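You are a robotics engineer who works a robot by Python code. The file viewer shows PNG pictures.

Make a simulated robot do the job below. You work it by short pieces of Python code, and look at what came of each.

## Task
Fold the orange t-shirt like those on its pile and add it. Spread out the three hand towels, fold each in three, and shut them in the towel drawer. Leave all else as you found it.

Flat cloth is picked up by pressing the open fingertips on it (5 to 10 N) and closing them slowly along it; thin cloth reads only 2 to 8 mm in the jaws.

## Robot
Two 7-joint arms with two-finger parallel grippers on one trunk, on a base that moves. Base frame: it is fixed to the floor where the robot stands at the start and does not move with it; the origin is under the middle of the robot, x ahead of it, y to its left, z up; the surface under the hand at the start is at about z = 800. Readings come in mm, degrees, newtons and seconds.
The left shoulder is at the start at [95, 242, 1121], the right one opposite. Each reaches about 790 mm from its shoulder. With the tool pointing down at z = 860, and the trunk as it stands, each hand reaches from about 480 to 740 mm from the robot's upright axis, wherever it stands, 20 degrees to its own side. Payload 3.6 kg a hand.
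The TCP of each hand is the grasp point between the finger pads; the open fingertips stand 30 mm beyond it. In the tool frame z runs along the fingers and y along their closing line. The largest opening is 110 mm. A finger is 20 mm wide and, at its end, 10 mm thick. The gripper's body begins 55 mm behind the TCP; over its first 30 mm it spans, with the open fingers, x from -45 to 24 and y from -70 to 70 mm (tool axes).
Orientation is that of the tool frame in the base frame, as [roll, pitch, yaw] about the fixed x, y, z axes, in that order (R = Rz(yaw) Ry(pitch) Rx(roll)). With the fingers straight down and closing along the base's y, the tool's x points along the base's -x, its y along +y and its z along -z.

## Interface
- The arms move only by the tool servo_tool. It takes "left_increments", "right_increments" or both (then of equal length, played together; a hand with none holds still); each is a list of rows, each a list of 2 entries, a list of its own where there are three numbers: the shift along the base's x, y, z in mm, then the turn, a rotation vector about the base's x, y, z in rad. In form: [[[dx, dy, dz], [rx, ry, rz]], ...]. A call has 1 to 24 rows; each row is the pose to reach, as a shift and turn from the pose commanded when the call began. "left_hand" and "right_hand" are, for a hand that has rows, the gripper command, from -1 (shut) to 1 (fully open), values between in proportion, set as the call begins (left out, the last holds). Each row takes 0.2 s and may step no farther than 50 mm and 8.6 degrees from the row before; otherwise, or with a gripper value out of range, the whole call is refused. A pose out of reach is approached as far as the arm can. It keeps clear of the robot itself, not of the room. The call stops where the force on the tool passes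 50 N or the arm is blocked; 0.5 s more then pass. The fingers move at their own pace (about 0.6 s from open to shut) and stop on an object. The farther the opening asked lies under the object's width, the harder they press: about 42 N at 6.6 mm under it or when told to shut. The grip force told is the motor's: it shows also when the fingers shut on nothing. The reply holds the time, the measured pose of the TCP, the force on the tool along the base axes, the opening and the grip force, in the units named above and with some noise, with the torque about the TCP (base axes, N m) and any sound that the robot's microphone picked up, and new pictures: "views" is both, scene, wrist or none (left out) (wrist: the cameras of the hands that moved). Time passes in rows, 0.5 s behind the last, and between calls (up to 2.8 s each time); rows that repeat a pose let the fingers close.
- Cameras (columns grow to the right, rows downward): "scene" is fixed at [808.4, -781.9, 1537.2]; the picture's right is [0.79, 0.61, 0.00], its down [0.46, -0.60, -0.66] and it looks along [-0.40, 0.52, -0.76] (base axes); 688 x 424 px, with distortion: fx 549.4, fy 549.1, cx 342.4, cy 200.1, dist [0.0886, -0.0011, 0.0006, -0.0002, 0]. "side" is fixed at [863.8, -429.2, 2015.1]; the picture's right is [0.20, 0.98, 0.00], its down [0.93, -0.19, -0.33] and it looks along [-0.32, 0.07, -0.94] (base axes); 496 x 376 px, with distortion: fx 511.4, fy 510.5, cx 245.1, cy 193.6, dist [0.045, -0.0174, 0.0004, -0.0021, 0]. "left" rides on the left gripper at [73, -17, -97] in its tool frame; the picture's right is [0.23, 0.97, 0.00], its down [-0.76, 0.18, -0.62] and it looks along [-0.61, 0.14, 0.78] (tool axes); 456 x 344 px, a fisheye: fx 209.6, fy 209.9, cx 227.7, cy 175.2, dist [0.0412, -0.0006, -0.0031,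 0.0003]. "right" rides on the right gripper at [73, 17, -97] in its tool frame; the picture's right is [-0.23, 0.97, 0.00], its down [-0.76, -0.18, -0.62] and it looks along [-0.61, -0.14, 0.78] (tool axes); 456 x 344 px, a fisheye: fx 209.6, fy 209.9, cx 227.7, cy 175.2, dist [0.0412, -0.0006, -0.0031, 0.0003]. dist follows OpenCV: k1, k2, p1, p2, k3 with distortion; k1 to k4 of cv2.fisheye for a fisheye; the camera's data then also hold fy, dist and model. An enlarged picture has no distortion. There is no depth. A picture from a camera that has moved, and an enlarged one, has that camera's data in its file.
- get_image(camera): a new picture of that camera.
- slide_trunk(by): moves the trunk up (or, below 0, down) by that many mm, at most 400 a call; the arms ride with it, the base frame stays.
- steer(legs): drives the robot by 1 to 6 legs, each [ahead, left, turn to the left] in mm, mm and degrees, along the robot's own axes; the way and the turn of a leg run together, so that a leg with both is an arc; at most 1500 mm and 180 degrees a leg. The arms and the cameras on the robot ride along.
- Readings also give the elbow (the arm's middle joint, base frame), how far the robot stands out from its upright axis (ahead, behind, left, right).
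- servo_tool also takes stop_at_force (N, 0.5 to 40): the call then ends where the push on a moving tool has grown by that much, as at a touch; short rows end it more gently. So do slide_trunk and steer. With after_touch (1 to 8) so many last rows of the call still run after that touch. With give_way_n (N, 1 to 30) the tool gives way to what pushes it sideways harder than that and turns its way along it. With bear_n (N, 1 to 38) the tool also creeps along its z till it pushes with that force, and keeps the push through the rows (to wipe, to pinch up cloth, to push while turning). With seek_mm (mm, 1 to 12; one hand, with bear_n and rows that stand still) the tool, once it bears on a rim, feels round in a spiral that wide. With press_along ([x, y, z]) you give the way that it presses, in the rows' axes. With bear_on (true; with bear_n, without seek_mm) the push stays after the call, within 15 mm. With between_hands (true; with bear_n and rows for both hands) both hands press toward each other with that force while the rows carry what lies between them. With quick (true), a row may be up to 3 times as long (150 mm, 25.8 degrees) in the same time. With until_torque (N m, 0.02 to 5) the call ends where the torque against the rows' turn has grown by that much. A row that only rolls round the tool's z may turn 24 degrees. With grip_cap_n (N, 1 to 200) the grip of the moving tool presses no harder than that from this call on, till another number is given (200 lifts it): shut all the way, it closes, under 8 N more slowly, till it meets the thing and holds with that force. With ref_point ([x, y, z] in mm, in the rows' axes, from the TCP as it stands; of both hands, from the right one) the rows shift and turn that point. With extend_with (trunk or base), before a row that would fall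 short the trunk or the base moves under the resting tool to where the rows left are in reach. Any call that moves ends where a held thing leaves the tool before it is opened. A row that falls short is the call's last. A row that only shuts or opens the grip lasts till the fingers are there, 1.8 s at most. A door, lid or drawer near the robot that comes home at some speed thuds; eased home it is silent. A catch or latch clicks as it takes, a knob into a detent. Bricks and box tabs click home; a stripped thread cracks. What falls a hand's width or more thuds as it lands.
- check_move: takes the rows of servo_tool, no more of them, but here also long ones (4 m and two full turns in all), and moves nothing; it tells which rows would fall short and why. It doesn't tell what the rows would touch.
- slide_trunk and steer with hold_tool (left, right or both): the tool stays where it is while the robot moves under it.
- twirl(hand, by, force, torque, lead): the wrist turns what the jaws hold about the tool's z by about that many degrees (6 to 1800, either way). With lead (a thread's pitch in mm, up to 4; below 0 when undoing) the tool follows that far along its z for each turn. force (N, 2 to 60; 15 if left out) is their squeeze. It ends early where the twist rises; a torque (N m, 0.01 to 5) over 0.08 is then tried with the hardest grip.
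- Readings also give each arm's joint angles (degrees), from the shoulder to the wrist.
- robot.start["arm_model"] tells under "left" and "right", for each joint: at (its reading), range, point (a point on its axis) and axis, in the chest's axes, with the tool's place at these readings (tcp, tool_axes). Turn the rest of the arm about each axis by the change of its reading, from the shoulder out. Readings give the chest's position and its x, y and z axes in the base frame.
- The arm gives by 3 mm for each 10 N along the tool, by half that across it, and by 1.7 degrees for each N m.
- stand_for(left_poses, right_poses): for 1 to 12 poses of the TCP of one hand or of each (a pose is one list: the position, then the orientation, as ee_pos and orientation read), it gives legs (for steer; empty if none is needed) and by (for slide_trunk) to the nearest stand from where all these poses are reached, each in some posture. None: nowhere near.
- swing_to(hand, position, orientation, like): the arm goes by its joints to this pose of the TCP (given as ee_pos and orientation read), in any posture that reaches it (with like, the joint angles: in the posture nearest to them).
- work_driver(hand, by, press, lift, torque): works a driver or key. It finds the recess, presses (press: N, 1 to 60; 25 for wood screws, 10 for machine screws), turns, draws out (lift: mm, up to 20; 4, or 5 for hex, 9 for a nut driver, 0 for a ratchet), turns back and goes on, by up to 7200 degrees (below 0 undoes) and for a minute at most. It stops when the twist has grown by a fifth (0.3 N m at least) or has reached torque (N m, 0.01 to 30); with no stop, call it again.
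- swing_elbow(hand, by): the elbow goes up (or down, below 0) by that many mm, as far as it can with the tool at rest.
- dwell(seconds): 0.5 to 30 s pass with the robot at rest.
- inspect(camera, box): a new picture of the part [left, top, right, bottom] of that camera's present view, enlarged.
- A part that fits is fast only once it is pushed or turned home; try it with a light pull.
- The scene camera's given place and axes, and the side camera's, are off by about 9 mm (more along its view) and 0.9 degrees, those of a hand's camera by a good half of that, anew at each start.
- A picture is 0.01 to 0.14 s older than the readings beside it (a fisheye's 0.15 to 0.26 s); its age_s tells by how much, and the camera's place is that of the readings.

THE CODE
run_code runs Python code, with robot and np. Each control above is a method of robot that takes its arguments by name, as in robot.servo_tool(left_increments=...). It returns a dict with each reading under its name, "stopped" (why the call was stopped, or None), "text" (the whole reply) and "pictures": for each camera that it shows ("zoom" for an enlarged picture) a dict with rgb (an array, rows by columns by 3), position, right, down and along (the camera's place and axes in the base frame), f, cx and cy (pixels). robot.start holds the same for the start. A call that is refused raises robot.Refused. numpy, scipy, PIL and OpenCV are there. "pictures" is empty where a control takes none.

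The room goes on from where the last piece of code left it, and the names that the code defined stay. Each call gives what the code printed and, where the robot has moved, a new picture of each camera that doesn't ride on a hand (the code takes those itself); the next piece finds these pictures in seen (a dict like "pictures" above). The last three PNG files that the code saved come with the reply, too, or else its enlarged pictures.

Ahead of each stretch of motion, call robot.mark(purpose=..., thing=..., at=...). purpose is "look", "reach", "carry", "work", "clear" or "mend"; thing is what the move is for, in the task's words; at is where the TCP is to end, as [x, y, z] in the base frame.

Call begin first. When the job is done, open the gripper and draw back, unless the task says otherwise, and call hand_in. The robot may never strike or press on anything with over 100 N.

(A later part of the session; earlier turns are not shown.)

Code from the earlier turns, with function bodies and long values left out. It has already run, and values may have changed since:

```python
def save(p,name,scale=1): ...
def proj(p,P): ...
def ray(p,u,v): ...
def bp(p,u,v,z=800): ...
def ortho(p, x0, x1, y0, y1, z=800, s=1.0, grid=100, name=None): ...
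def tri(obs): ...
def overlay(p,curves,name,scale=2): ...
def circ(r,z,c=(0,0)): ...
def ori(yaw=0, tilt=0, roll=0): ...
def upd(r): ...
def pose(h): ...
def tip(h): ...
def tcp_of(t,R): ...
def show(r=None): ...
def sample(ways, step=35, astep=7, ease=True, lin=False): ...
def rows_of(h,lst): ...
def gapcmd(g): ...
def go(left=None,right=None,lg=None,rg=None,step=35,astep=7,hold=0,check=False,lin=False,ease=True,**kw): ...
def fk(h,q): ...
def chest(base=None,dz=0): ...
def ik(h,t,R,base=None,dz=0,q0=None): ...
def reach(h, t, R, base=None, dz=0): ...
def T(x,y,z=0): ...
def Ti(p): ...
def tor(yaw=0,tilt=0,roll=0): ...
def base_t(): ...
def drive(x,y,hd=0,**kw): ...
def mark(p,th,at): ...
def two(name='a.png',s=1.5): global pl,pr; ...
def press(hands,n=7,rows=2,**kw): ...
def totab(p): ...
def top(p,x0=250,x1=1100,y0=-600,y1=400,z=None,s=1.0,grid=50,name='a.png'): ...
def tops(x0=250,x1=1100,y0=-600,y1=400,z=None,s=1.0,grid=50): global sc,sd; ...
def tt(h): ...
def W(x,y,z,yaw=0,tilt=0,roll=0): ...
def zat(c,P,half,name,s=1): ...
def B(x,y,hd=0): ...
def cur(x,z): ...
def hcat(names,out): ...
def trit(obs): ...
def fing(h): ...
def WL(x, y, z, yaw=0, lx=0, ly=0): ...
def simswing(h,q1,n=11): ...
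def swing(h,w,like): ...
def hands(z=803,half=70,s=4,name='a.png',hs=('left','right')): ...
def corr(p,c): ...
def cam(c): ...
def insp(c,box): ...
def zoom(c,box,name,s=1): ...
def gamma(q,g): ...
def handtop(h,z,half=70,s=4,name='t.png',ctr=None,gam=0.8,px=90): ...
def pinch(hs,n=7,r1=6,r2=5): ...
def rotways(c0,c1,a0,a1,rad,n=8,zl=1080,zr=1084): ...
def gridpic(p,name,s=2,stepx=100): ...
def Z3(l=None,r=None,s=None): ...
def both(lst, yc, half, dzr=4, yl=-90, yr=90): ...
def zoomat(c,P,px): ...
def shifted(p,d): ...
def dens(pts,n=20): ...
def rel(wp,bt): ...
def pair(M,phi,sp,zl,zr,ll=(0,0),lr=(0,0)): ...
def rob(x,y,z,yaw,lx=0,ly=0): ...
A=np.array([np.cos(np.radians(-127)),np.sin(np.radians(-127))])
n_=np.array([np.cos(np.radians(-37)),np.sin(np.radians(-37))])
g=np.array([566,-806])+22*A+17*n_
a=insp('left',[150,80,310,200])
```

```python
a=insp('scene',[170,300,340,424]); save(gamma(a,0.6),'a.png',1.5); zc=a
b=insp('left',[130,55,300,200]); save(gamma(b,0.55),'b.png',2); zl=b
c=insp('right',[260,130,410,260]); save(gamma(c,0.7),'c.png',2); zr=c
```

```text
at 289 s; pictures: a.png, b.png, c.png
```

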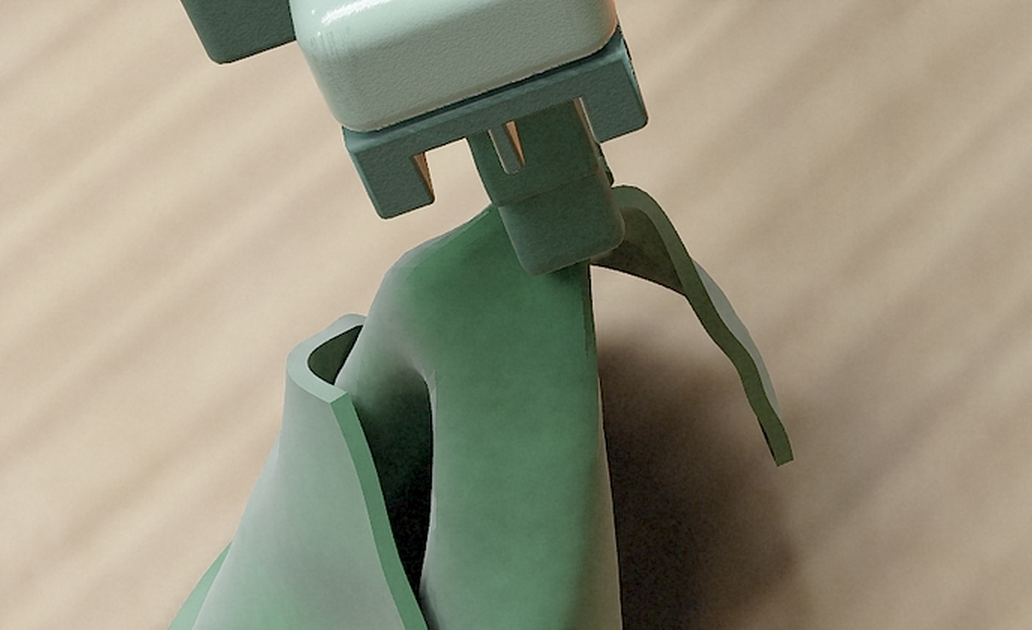

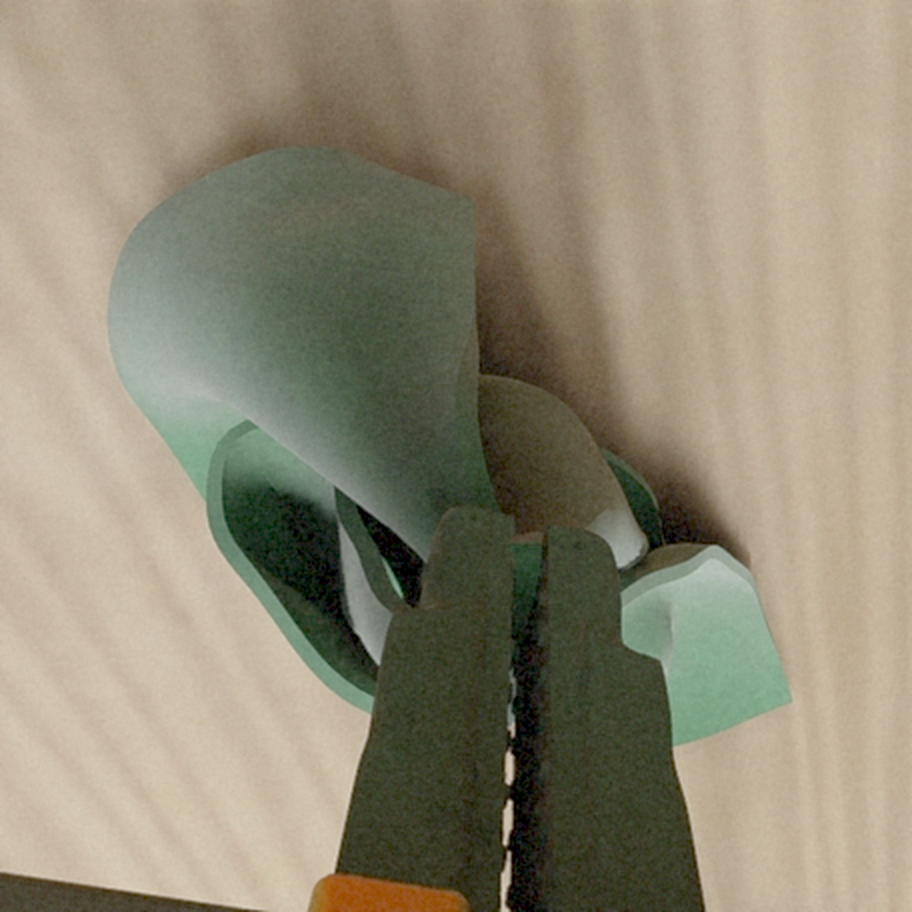

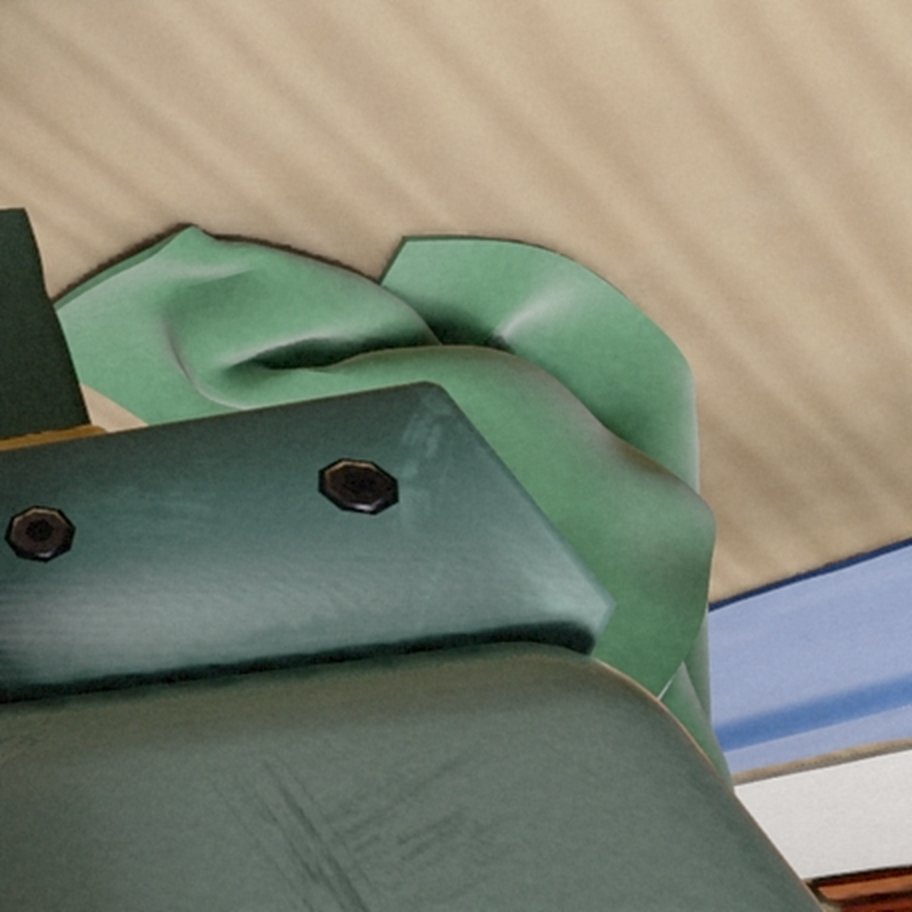

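```python
L=[WL(612,-560,1110,-108,25),WL(610,-520,1220,-95,42),WL(605,-500,1290,-90,55)]
r=go(left=L,check=True)
if 'every row' in r['text']:
    mark('work','green hand towel, lift to hang',L[-1][0])
    r=go(left=L,step=35)
    show(); two('a.png')
```

```text
10 rows: every row is in reach
t 291.3 stopped None base [22.1, -844.3, -0.5] chest [97.0, -845.6, 1123.4]
  left tip [ 583.1 -526.1 1289.9] ori [125.1, 0.4, 87.5] F [-0.5, 0.2, -0.5] gap 2.8 41.4 q [125, 58, -58, 103, 116, -118, -11] elb [288, -356, 1206]
  right tip [  523.1 -1015.4   999.5] ori [-174.4, 5.5, -134.9] F [-0.5, -1.0, 0.0] gap 35.4 0.2 q [115, 40, -88, 109, 134, -115, 61] elb [362, -1270, 1177]
at 291 s; pictures: scene, side, a.png
```

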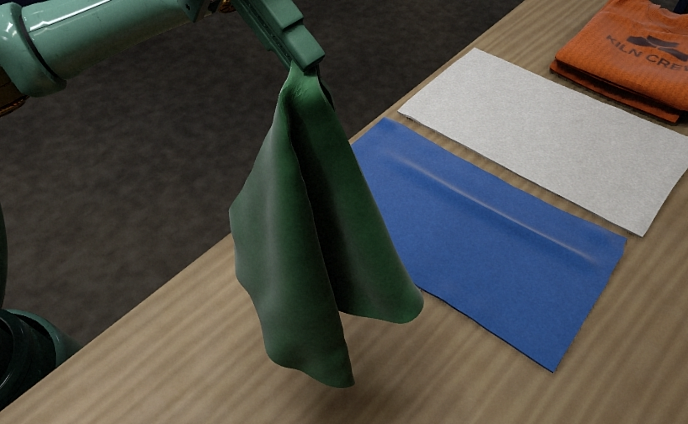

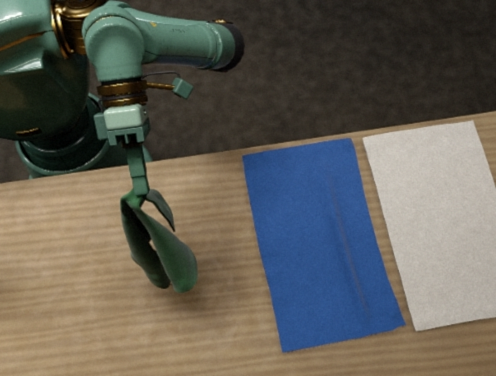

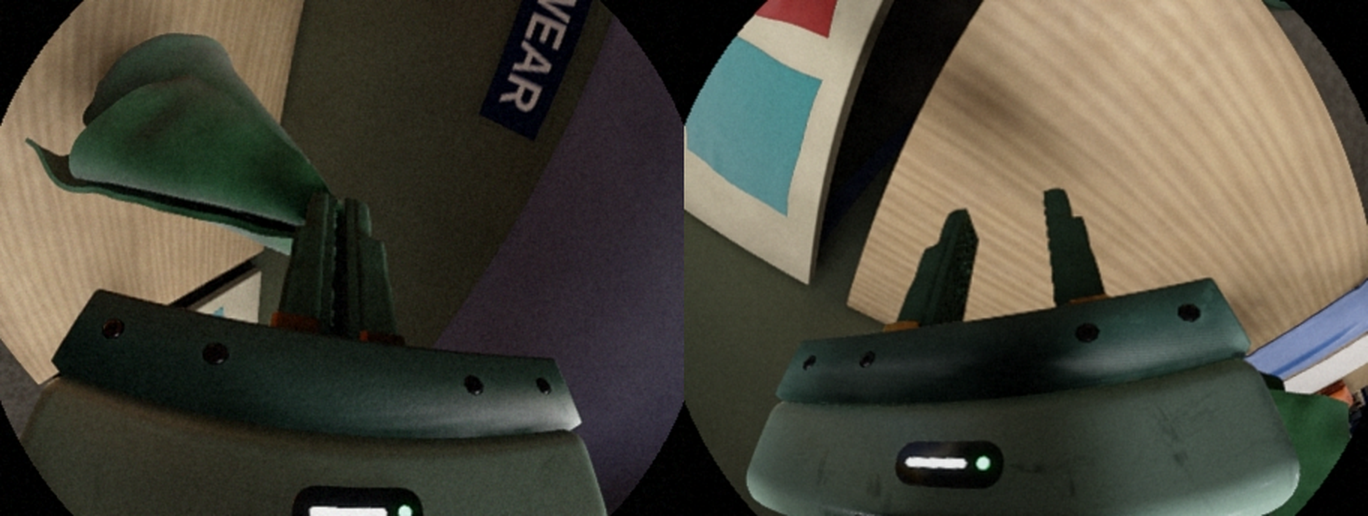

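```python
a=insp('scene',[170,40,480,400]); save(gamma(a,0.55),'a.png',2); zc=a
b=insp('left',[5,10,250,200]); save(gamma(b,0.55),'b.png',2.2); zl=b
c=insp('side',[90,170,230,300]); save(gamma(c,0.6),'c.png',2); zs=c
print(a['rgb'].shape,b['rgb'].shape,c['rgb'].shape)
```

```text
(420, 688, 3) (456, 456, 3) (375, 496, 3)
at 295 s; pictures: a.png, b.png, c.png
```

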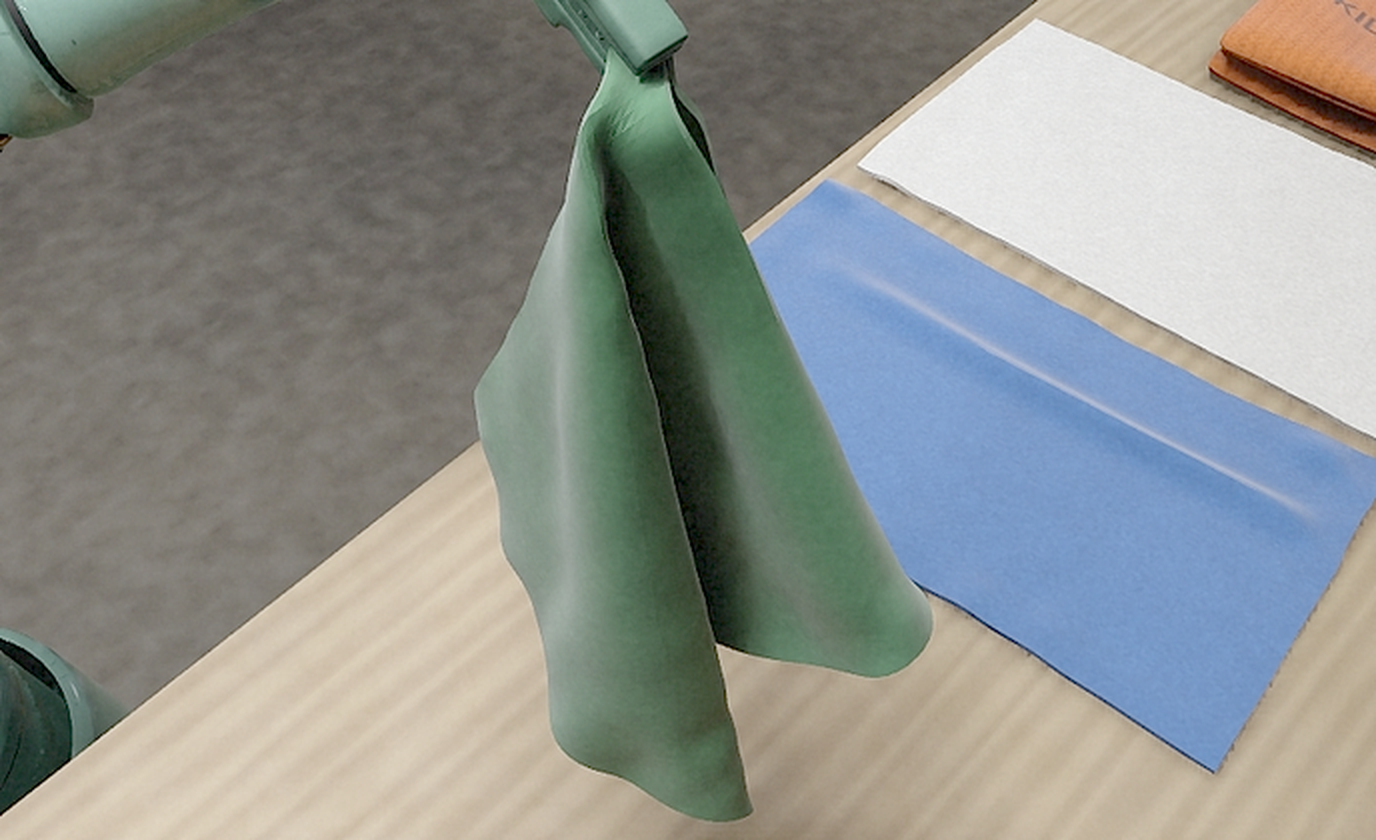

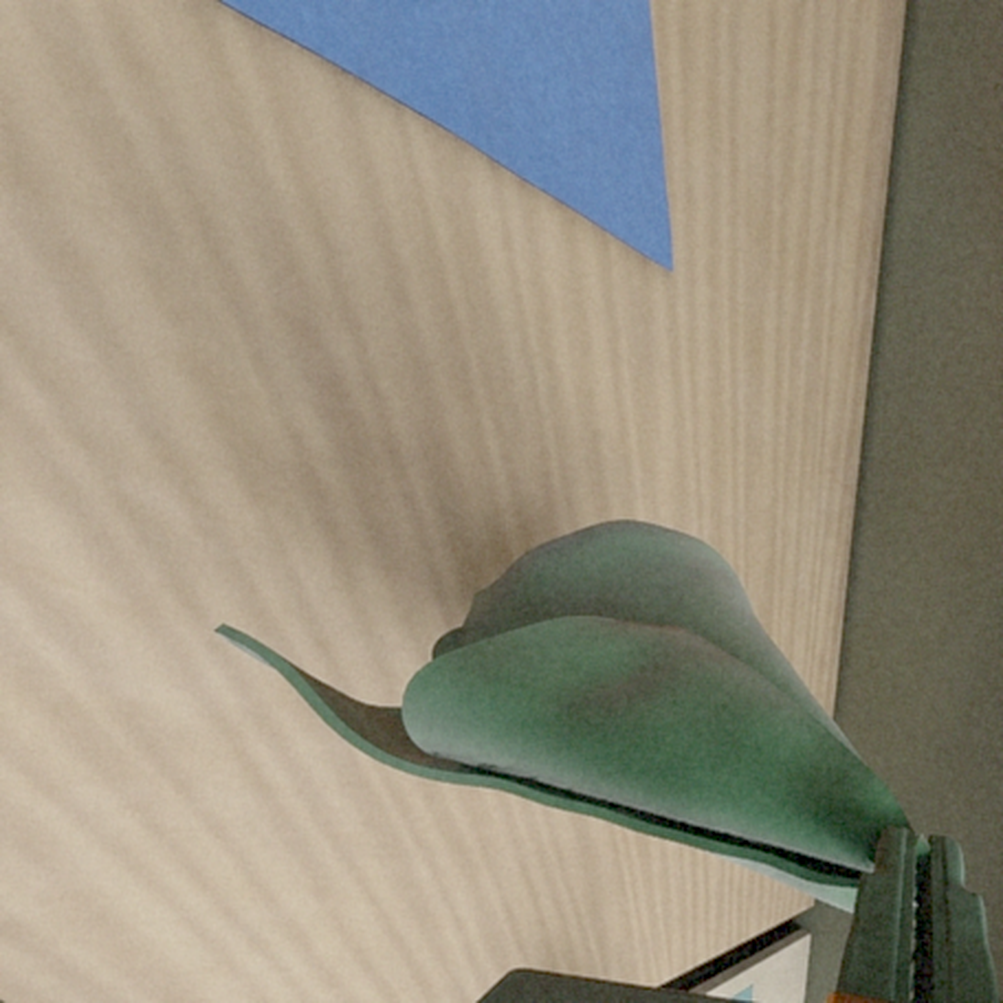

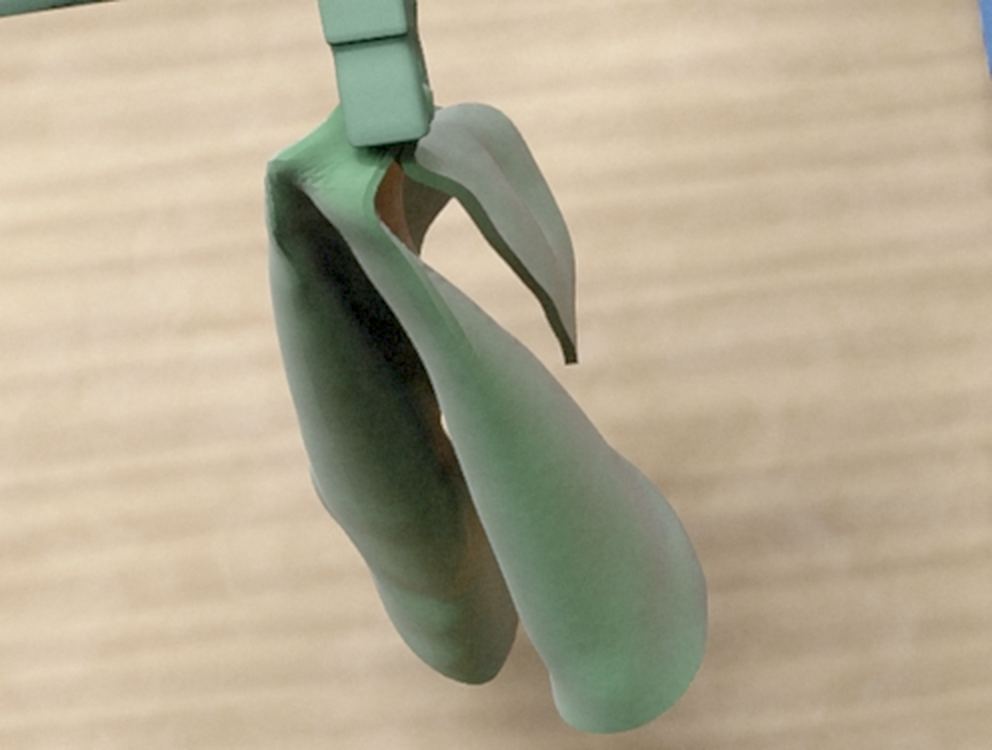

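```python
print('flap',trit([(zs,572/2,362/2),(zl,218/2.2,628/2.2)]))
def curve(pa,sa,uvs,pb,sb,poly):
    cr=dens(poly)
    for uv in uvs:
        rs=[trit([(pb,u/sb,v/sb),(pa,uv[0]/sa,uv[1]/sa)]) for u,v in cr]
        i=int(np.argmin([r[1][0] for r in rs])); print(uv,cr[i].round(),rs[i])
curve(zl,2.2,[(280,665),(330,715),(380,755),(480,780),(600,815),(750,860)],zs,2,[(572,362),(560,315),(500,250),(455,190),(405,160),(400,145)])
print('scene corner', )
curve(zc,2,[(750,812),(930,620),(875,675),(560,750),(475,400)],zs,2,[(270,160),(285,340),(315,490),(370,570),(400,640),(480,683),(520,620),(555,700),(610,733),(680,700),(708,620),(680,510),(610,445)])
print(tt('left'))
```

```text
flap (array([ 527.7, -536. ,  803.2]), [24.5, 24.5])
(280, 665) [457. 193.] (array([ 521. , -528.9,  989.2]), [0.0, 0.0])
(330, 715) [415. 166.] (array([ 523.3, -536.9, 1030.9]), [0.1, 0.1])
(380, 755) [400. 146.] (array([ 528.1, -537.7, 1069.8]), [2.5, 2.5])
(480, 780) [400. 146.] (array([ 545.6, -531.1, 1117.9]), [3.2, 3.2])
(600, 815) [400. 146.] (array([ 564.5, -524.3, 1171.5]), [4.9, 4.9])
(750, 860) [400. 146.] (array([ 585.7, -516.9, 1232.2]), [7.0, 7.0])
scene corner
(750, 812) [480. 683.] (array([ 688.8, -548.1,  927.7]), [0.0, 0.0])
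(930, 620) [588. 720.] (array([ 733.6, -493.3, 1085.5]), [0.0, 0.0])
(875, 675) [563. 705.] (array([ 720.4, -505.6, 1041.7]), [0.1, 0.1])
(560, 750) [312. 475.] (array([ 611.6, -594.7,  966.5]), [0.1, 0.1])
(475, 400) [270. 160.] (array([ 558.8, -562.9, 1151.6]), [0.6, 0.6])
[ 605.0719464  -500.68326503 1289.85026281]
at 295 s; pictures: none, as the robot has not moved
```

```python
for z in (1250,1200,1150,1100,1050,1000,950,900):
    print(z,'side',np.round(Ti(bp(zs,572/2,362/2,z))[:2]),'left',np.round(Ti(bp(zl,218/2.2,628/2.2,z))[:2]),'left lobe',np.round(Ti(bp(zl,403/2.2,705/2.2,z))[:2]),'sc475',np.round(Ti(bp(zc,475/2,400/2,z))[:2]),'sc750',np.round(Ti(bp(zc,750/2,812/2,z))[:2]))
print('tip in side',proj(zs,T(*tt('left')))*2,'in scene',proj(zc,T(*tt('left')))*2, Ti(zl['position']))
save(gamma(cam('left'),0.6),'a.png',2.5)
```

```text
1250 side [ 665. -469.] left [ 500. -453.] left lobe [ 511. -462.] sc475 [ 631. -610.] sc750 [ 769. -653.]
1200 side [ 651. -474.] left [ 502. -465.] left lobe [ 520. -479.] sc475 [ 595. -586.] sc750 [ 757. -637.]
1150 side [ 637. -479.] left [ 504. -477.] left lobe [ 528. -495.] sc475 [ 558. -562.] sc750 [ 744. -620.]
1100 side [ 622. -484.] left [ 506. -489.] left lobe [ 536. -511.] sc475 [ 522. -538.] sc750 [ 732. -604.]
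1050 side [ 608. -489.] left [ 508. -501.] left lobe [ 544. -527.] sc475 [ 485. -514.] sc750 [ 719. -588.]
1000 side [ 594. -494.] left [ 510. -513.] left lobe [ 552. -544.] sc475 [ 449. -491.] sc750 [ 707. -572.]
950 side [ 580. -499.] left [ 512. -525.] left lobe [ 560. -560.] sc475 [ 412. -467.] sc750 [ 694. -555.]
900 side [ 566. -504.] left [ 515. -536.] left lobe [ 568. -576.] sc475 [ 376. -443.] sc750 [ 682. -539.]
tip in side [403.15940328 122.3843619 ] in scene [654.67737993  75.52872195] [ 495.61686099 -430.2792049  1347.80850244]
at 297 s; pictures: a.png
```

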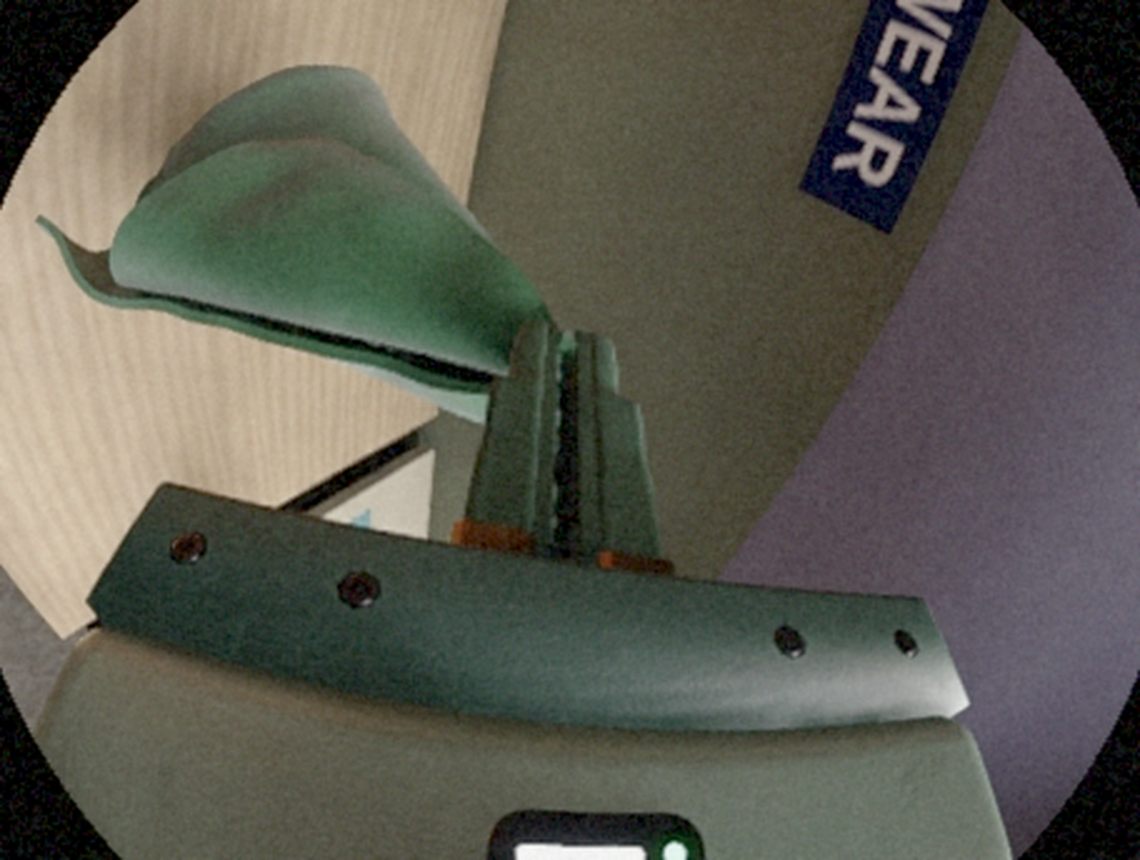

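```python
L=[WL(610,-495,1185,-90,50),WL(615,-570,1080,-90,45),WL(620,-670,970,-90,40),WL(625,-770,875,-90,35),WL(625,-810,845,-90,32)]
r=go(left=L,check=True)
if 'every row' in r['text']:
    mark('mend','green hand towel, lay it open to get at two true corners',L[-1][0])
    r=go(left=L,step=32)
    show(); two('a.png'); zs=zoom('side',[20,200,226,356],'b.png',2)
```

```text
18 rows: every row is in reach
t 300.7 stopped None base [22.1, -844.3, -0.5] chest [97.0, -845.8, 1123.4]
  left tip [ 589.9 -836.7  844.7] ori [147.6, -0.2, 87.6] F [-0.6, 0.2, 0.0] gap 2.8 41.4 q [85, 16, -86, 100, 75, -106, 25] elb [413, -549, 1029]
  right tip [  523.1 -1015.6   999.6] ori [-174.4, 5.5, -134.9] F [-0.3, -0.8, 0.1] gap 35.4 0.0 q [115, 40, -88, 109, 134, -115, 61] elb [362, -1270, 1177]
at 301 s; pictures: scene, side, a.png, b.png
```

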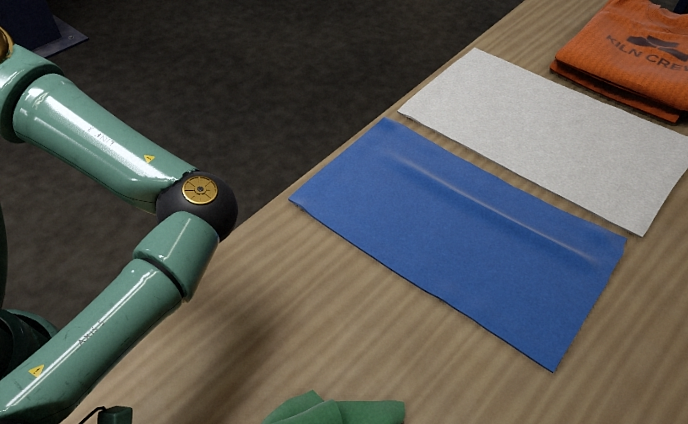

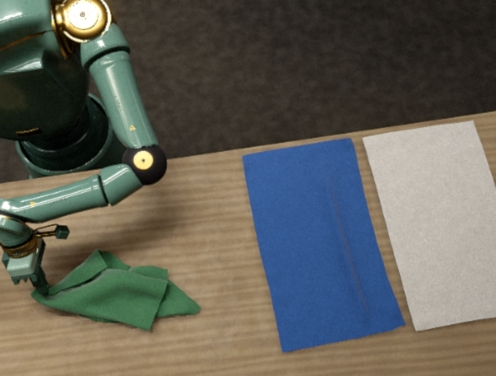

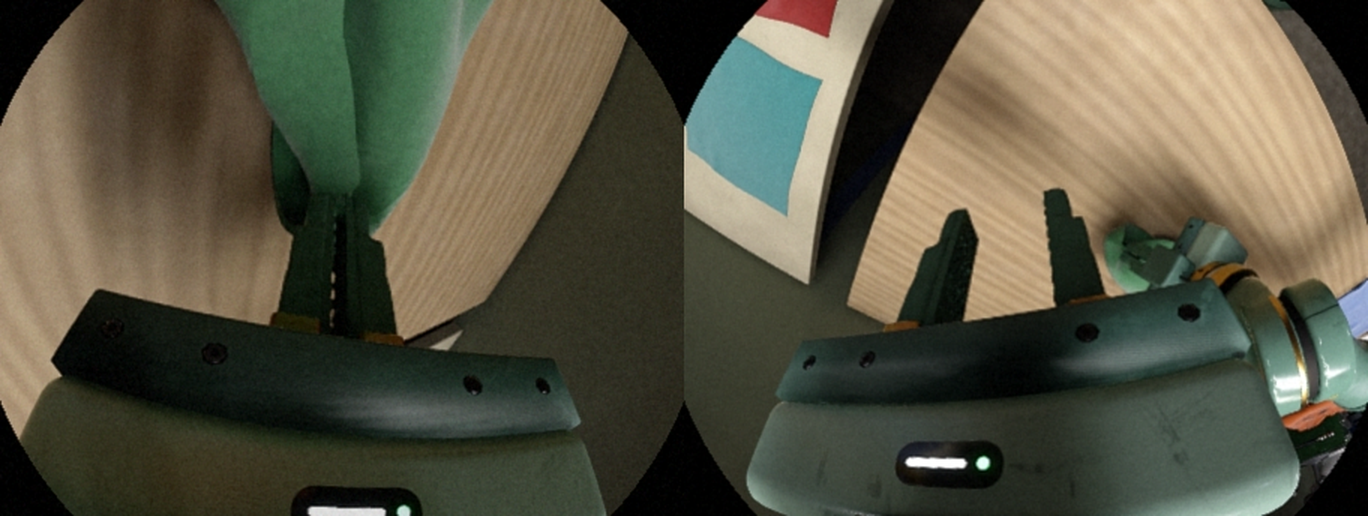

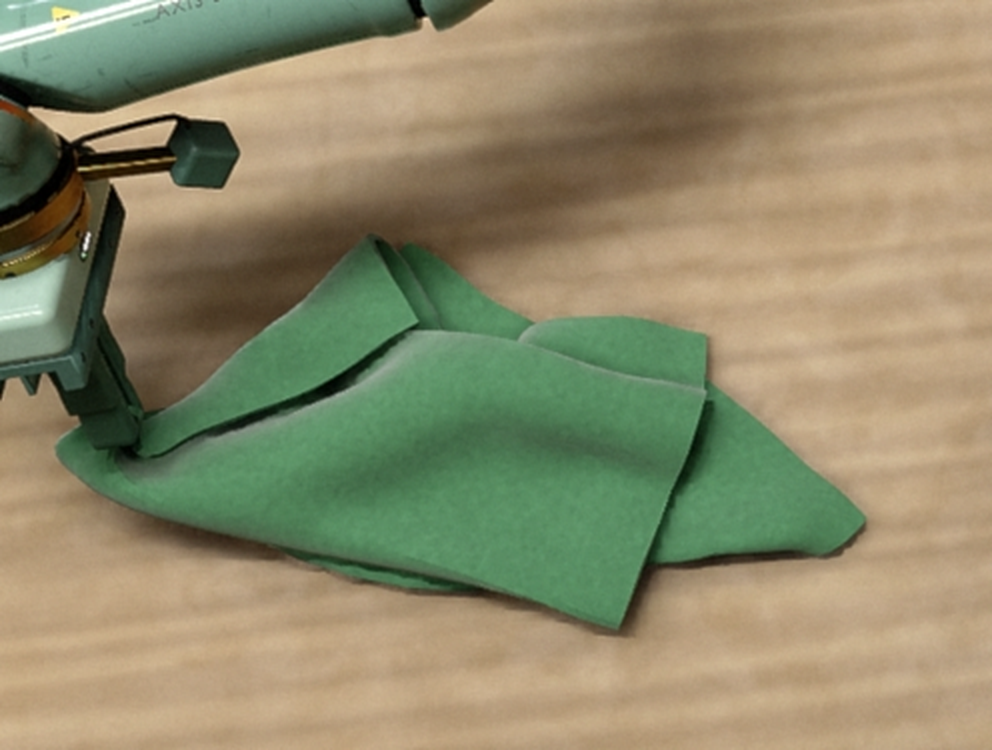

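```python
a=insp('side',[75,240,150,297]); save(gamma(a,0.8),'a.png',2.2); z1=a
b=insp('side',[125,258,210,338]); save(gamma(b,0.8),'b.png',2.2); z2=b
c=insp('scene',[250,370,420,424]); save(gamma(c,0.6),'c.png',1.8); zc=c
```

```text
at 301 s; pictures: a.png, b.png, c.png
```

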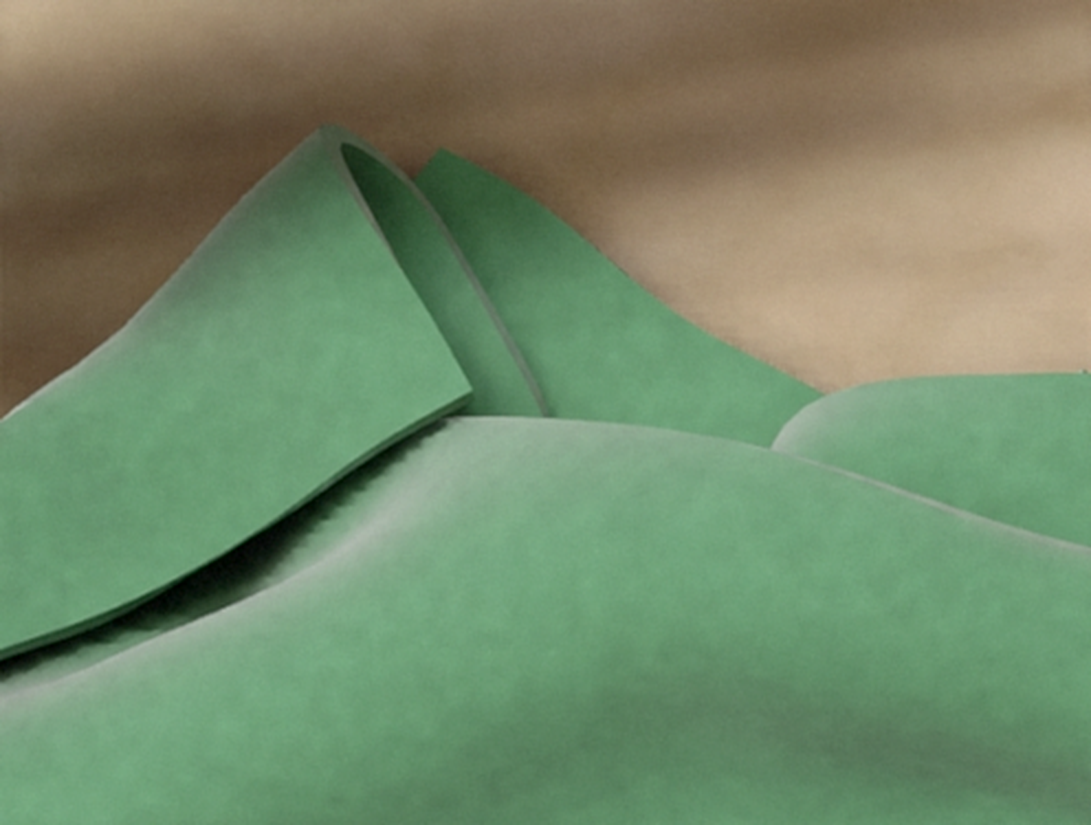

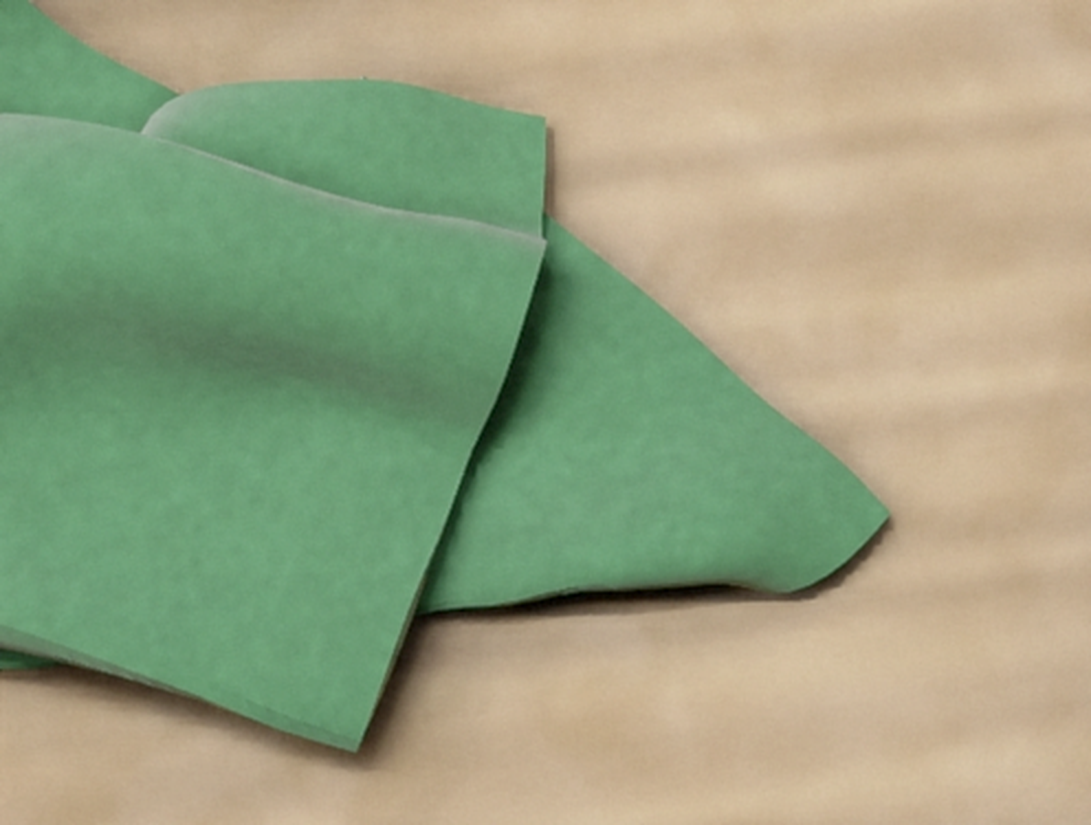

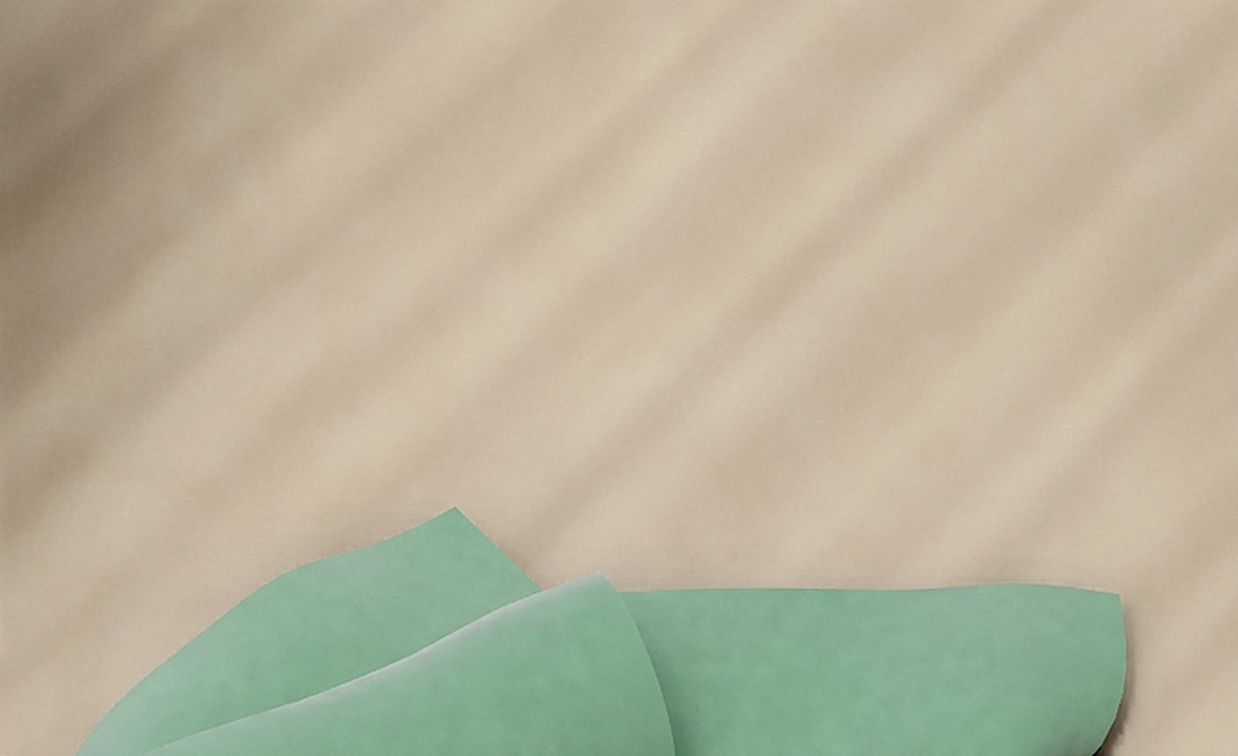

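```python
P={}
for n,(p,u,v,z) in dict(Fa=(z1,472,398,830),fold1=(z1,335,125,820),Fb=(z1,443,148,803),Fc=(z2,545,117,806),f2=(z2,545,240,825),f3=(z2,360,750,806),Fd=(z2,890,515,803),k=(z2,790,592,806),s=(z2,145,130,815)).items():
    P[n]=Ti(bp(p,u/2.2,v/2.2,z)); print(n,P[n].round(), 'from grip',np.linalg.norm(P[n]-tt('left')).round())
for a,b in [('Fb','Fd'),('Fa','fold1'),('fold1','s'),('s','Fc'),('f2','f3'),('Fc','f2')]: print(a,b,np.linalg.norm(P[a]-P[b]).round())
print(trit([(z2,545/2.2,117/2.2),(zc,456/1.8,507/1.8)]),trit([(z2,545/2.2,240/2.2),(zc,603/1.8,574/1.8)]),trit([(z2,890/2.2,515/2.2),(zc,1120/1.8,595/1.8)]))
save(gamma(cam('left'),0.6),'a.png',2.2)
c=insp('right',[260,130,380,220]); save(gamma(c,0.7),'b.png',2)
```

```text
Fa [ 604. -671.  830.] from grip 142.0
fold1 [ 553. -692.  820.] from grip 141.0
Fb [ 555. -679.  803.] from grip 155.0
Fc [ 626. -537.  806.] from grip 276.0
f2 [ 658. -538.  825.] from grip 276.0
f3 [ 760. -593.  806.] from grip 259.0
Fd [ 727. -471.  803.] from grip 358.0
k [ 741. -495.  806.] from grip 339.0
s [ 616. -626.  815.] from grip 187.0
Fb Fd 270.0
Fa fold1 56.0
fold1 s 91.0
s Fc 90.0
f2 f3 118.0
Fc f2 37.0
(array([ 619.1, -539.6,  791.6]), [3.8, 3.8]) (array([ 653.8, -539.2,  817.1]), [2.3, 2.3]) (array([ 722.8, -471.8,  787.1]), [2.5, 2.5])
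at 301 s; pictures: a.png, b.png
```

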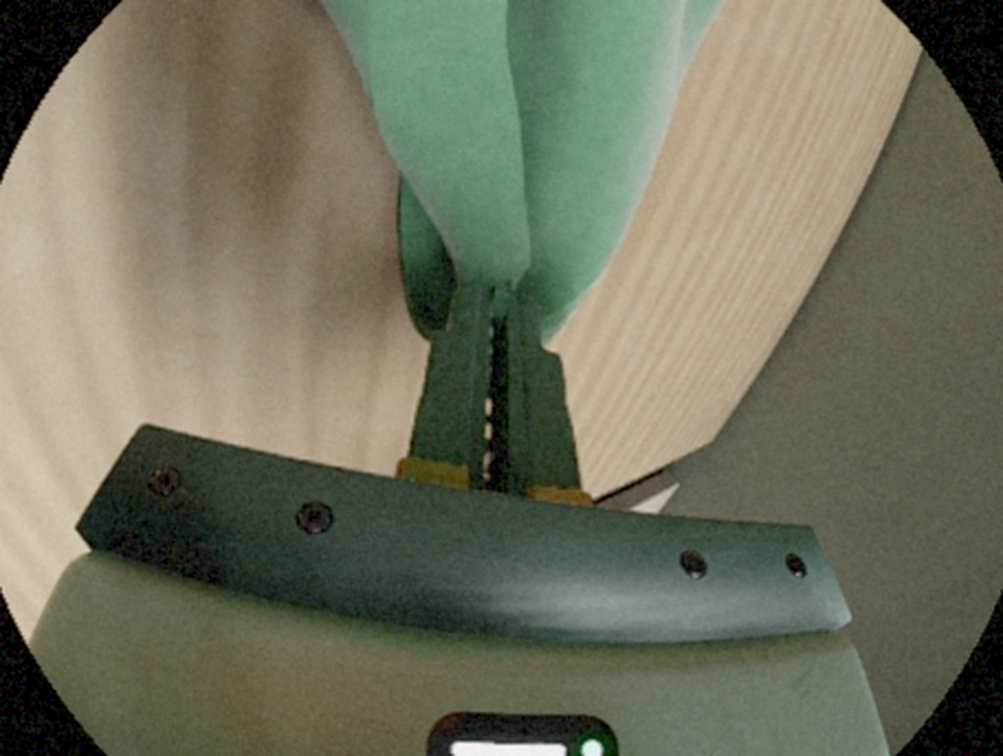

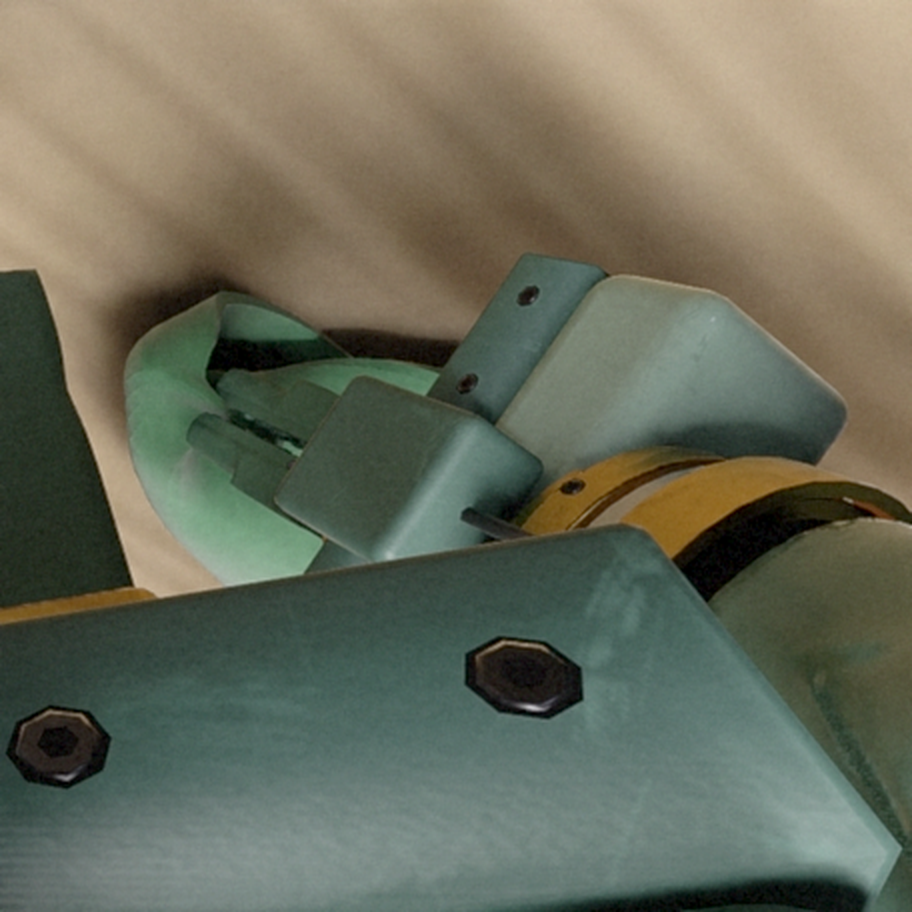

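```python
bt=(95,-620,0)
mark('clear','green hand towel',T(650,-760,900))
go(left=[WL(625,-810,846,-90,32)],lg=30,hold=2)
L=[WL(615,-812,880,-92,28),rel(WL(712,-492,905,-130,3),bt)]
R=[WL(570,-990,1000,50,8),rel(WL(560,-790,1000,60,8),bt)]
go(left=L,right=R,step=40)
mark('reach','green hand towel, corner',T(718,-492,835))
drive(*bt)
go(left=[WL(718,-490,836,-130,0)])
show(); hands(803,hs=('left',)); two('b.png')
```

```text
drive -> [  93.3 -620.9   -0. ] None
t 307.3 stopped None base [66.7, -624.5, -2.5] chest [144.1, -632.6, 1123.7]
  left tip [ 695.6 -520.5  836. ] ori [-179.8, 0.1, 47.4] F [-0.5, -0.4, 0.1] gap 29.9 0.2 q [86, 18, -72, 63, 109, -116, -49] elb [472, -337, 1045]
  right tip [ 526.  -818.4  999.9] ori [-173.0, 4.1, -122.5] F [-0.8, -0.6, 0.1] gap 35.4 0.0 q [115, 44, -86, 118, 136, -117, 54] elb [382, -1080, 1175]
at 307 s; pictures: scene, side, a.png, b.png
```

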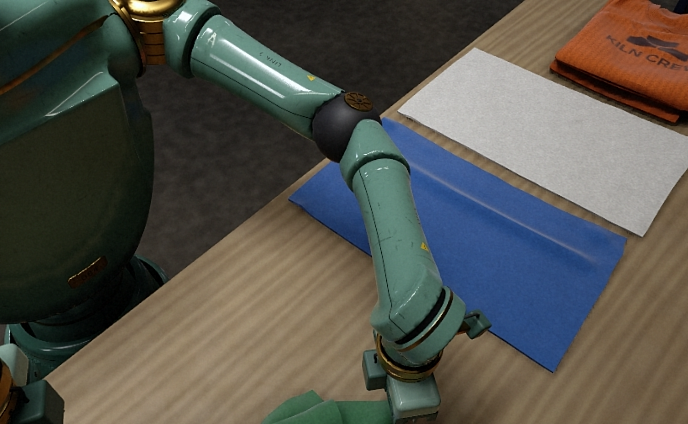

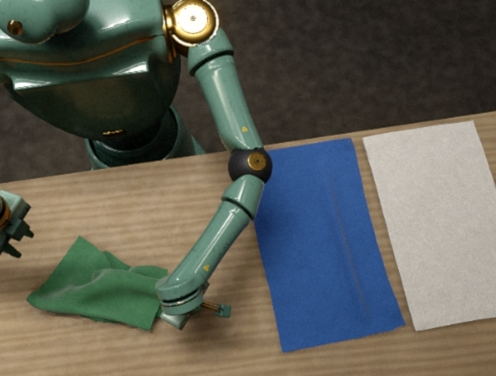

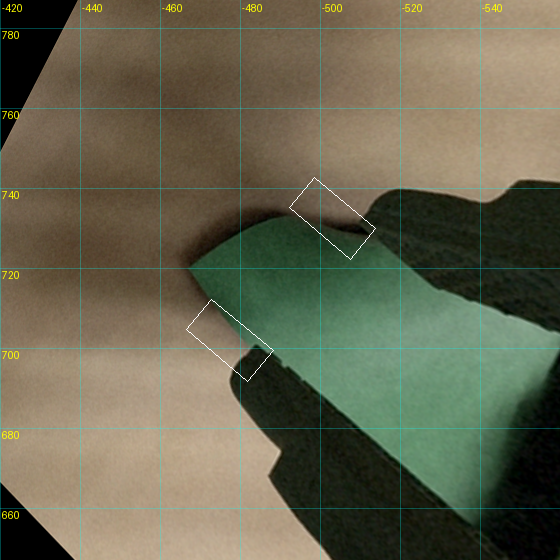

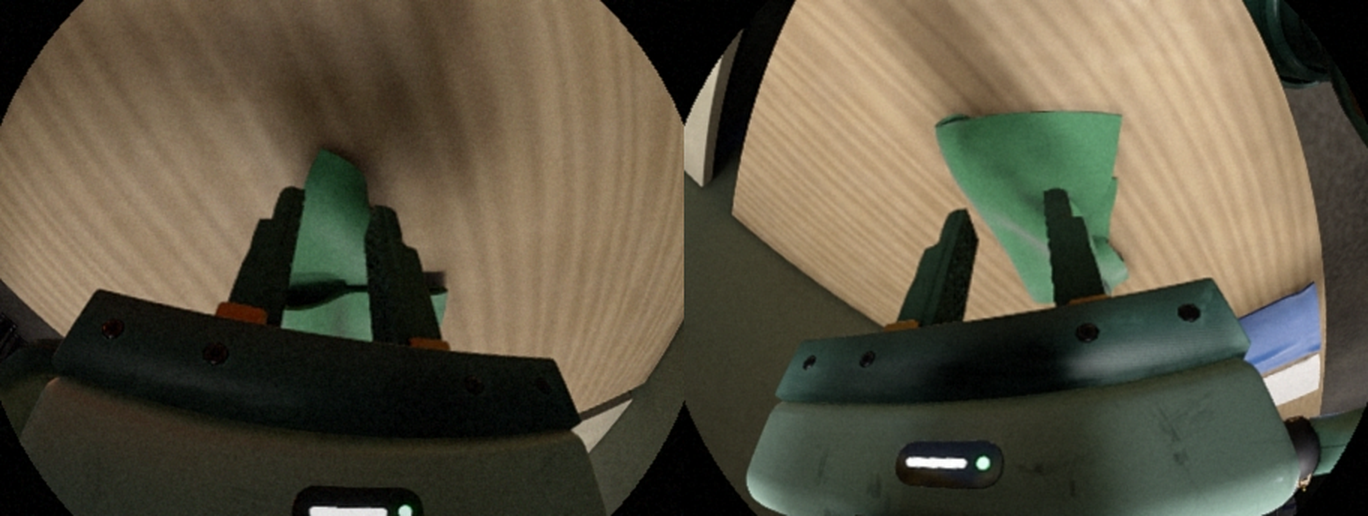

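```python
zs=zoom('side',[20,220,190,348],'a.png',2.2)
b=insp('left',[170,85,310,230]); save(gamma(b,0.7),'b.png',2); zl=b
c=insp('right',[155,60,315,210]); save(gamma(c,0.8),'c.png',2); zr=c
```

```text
at 307 s; pictures: a.png, b.png, c.png
```

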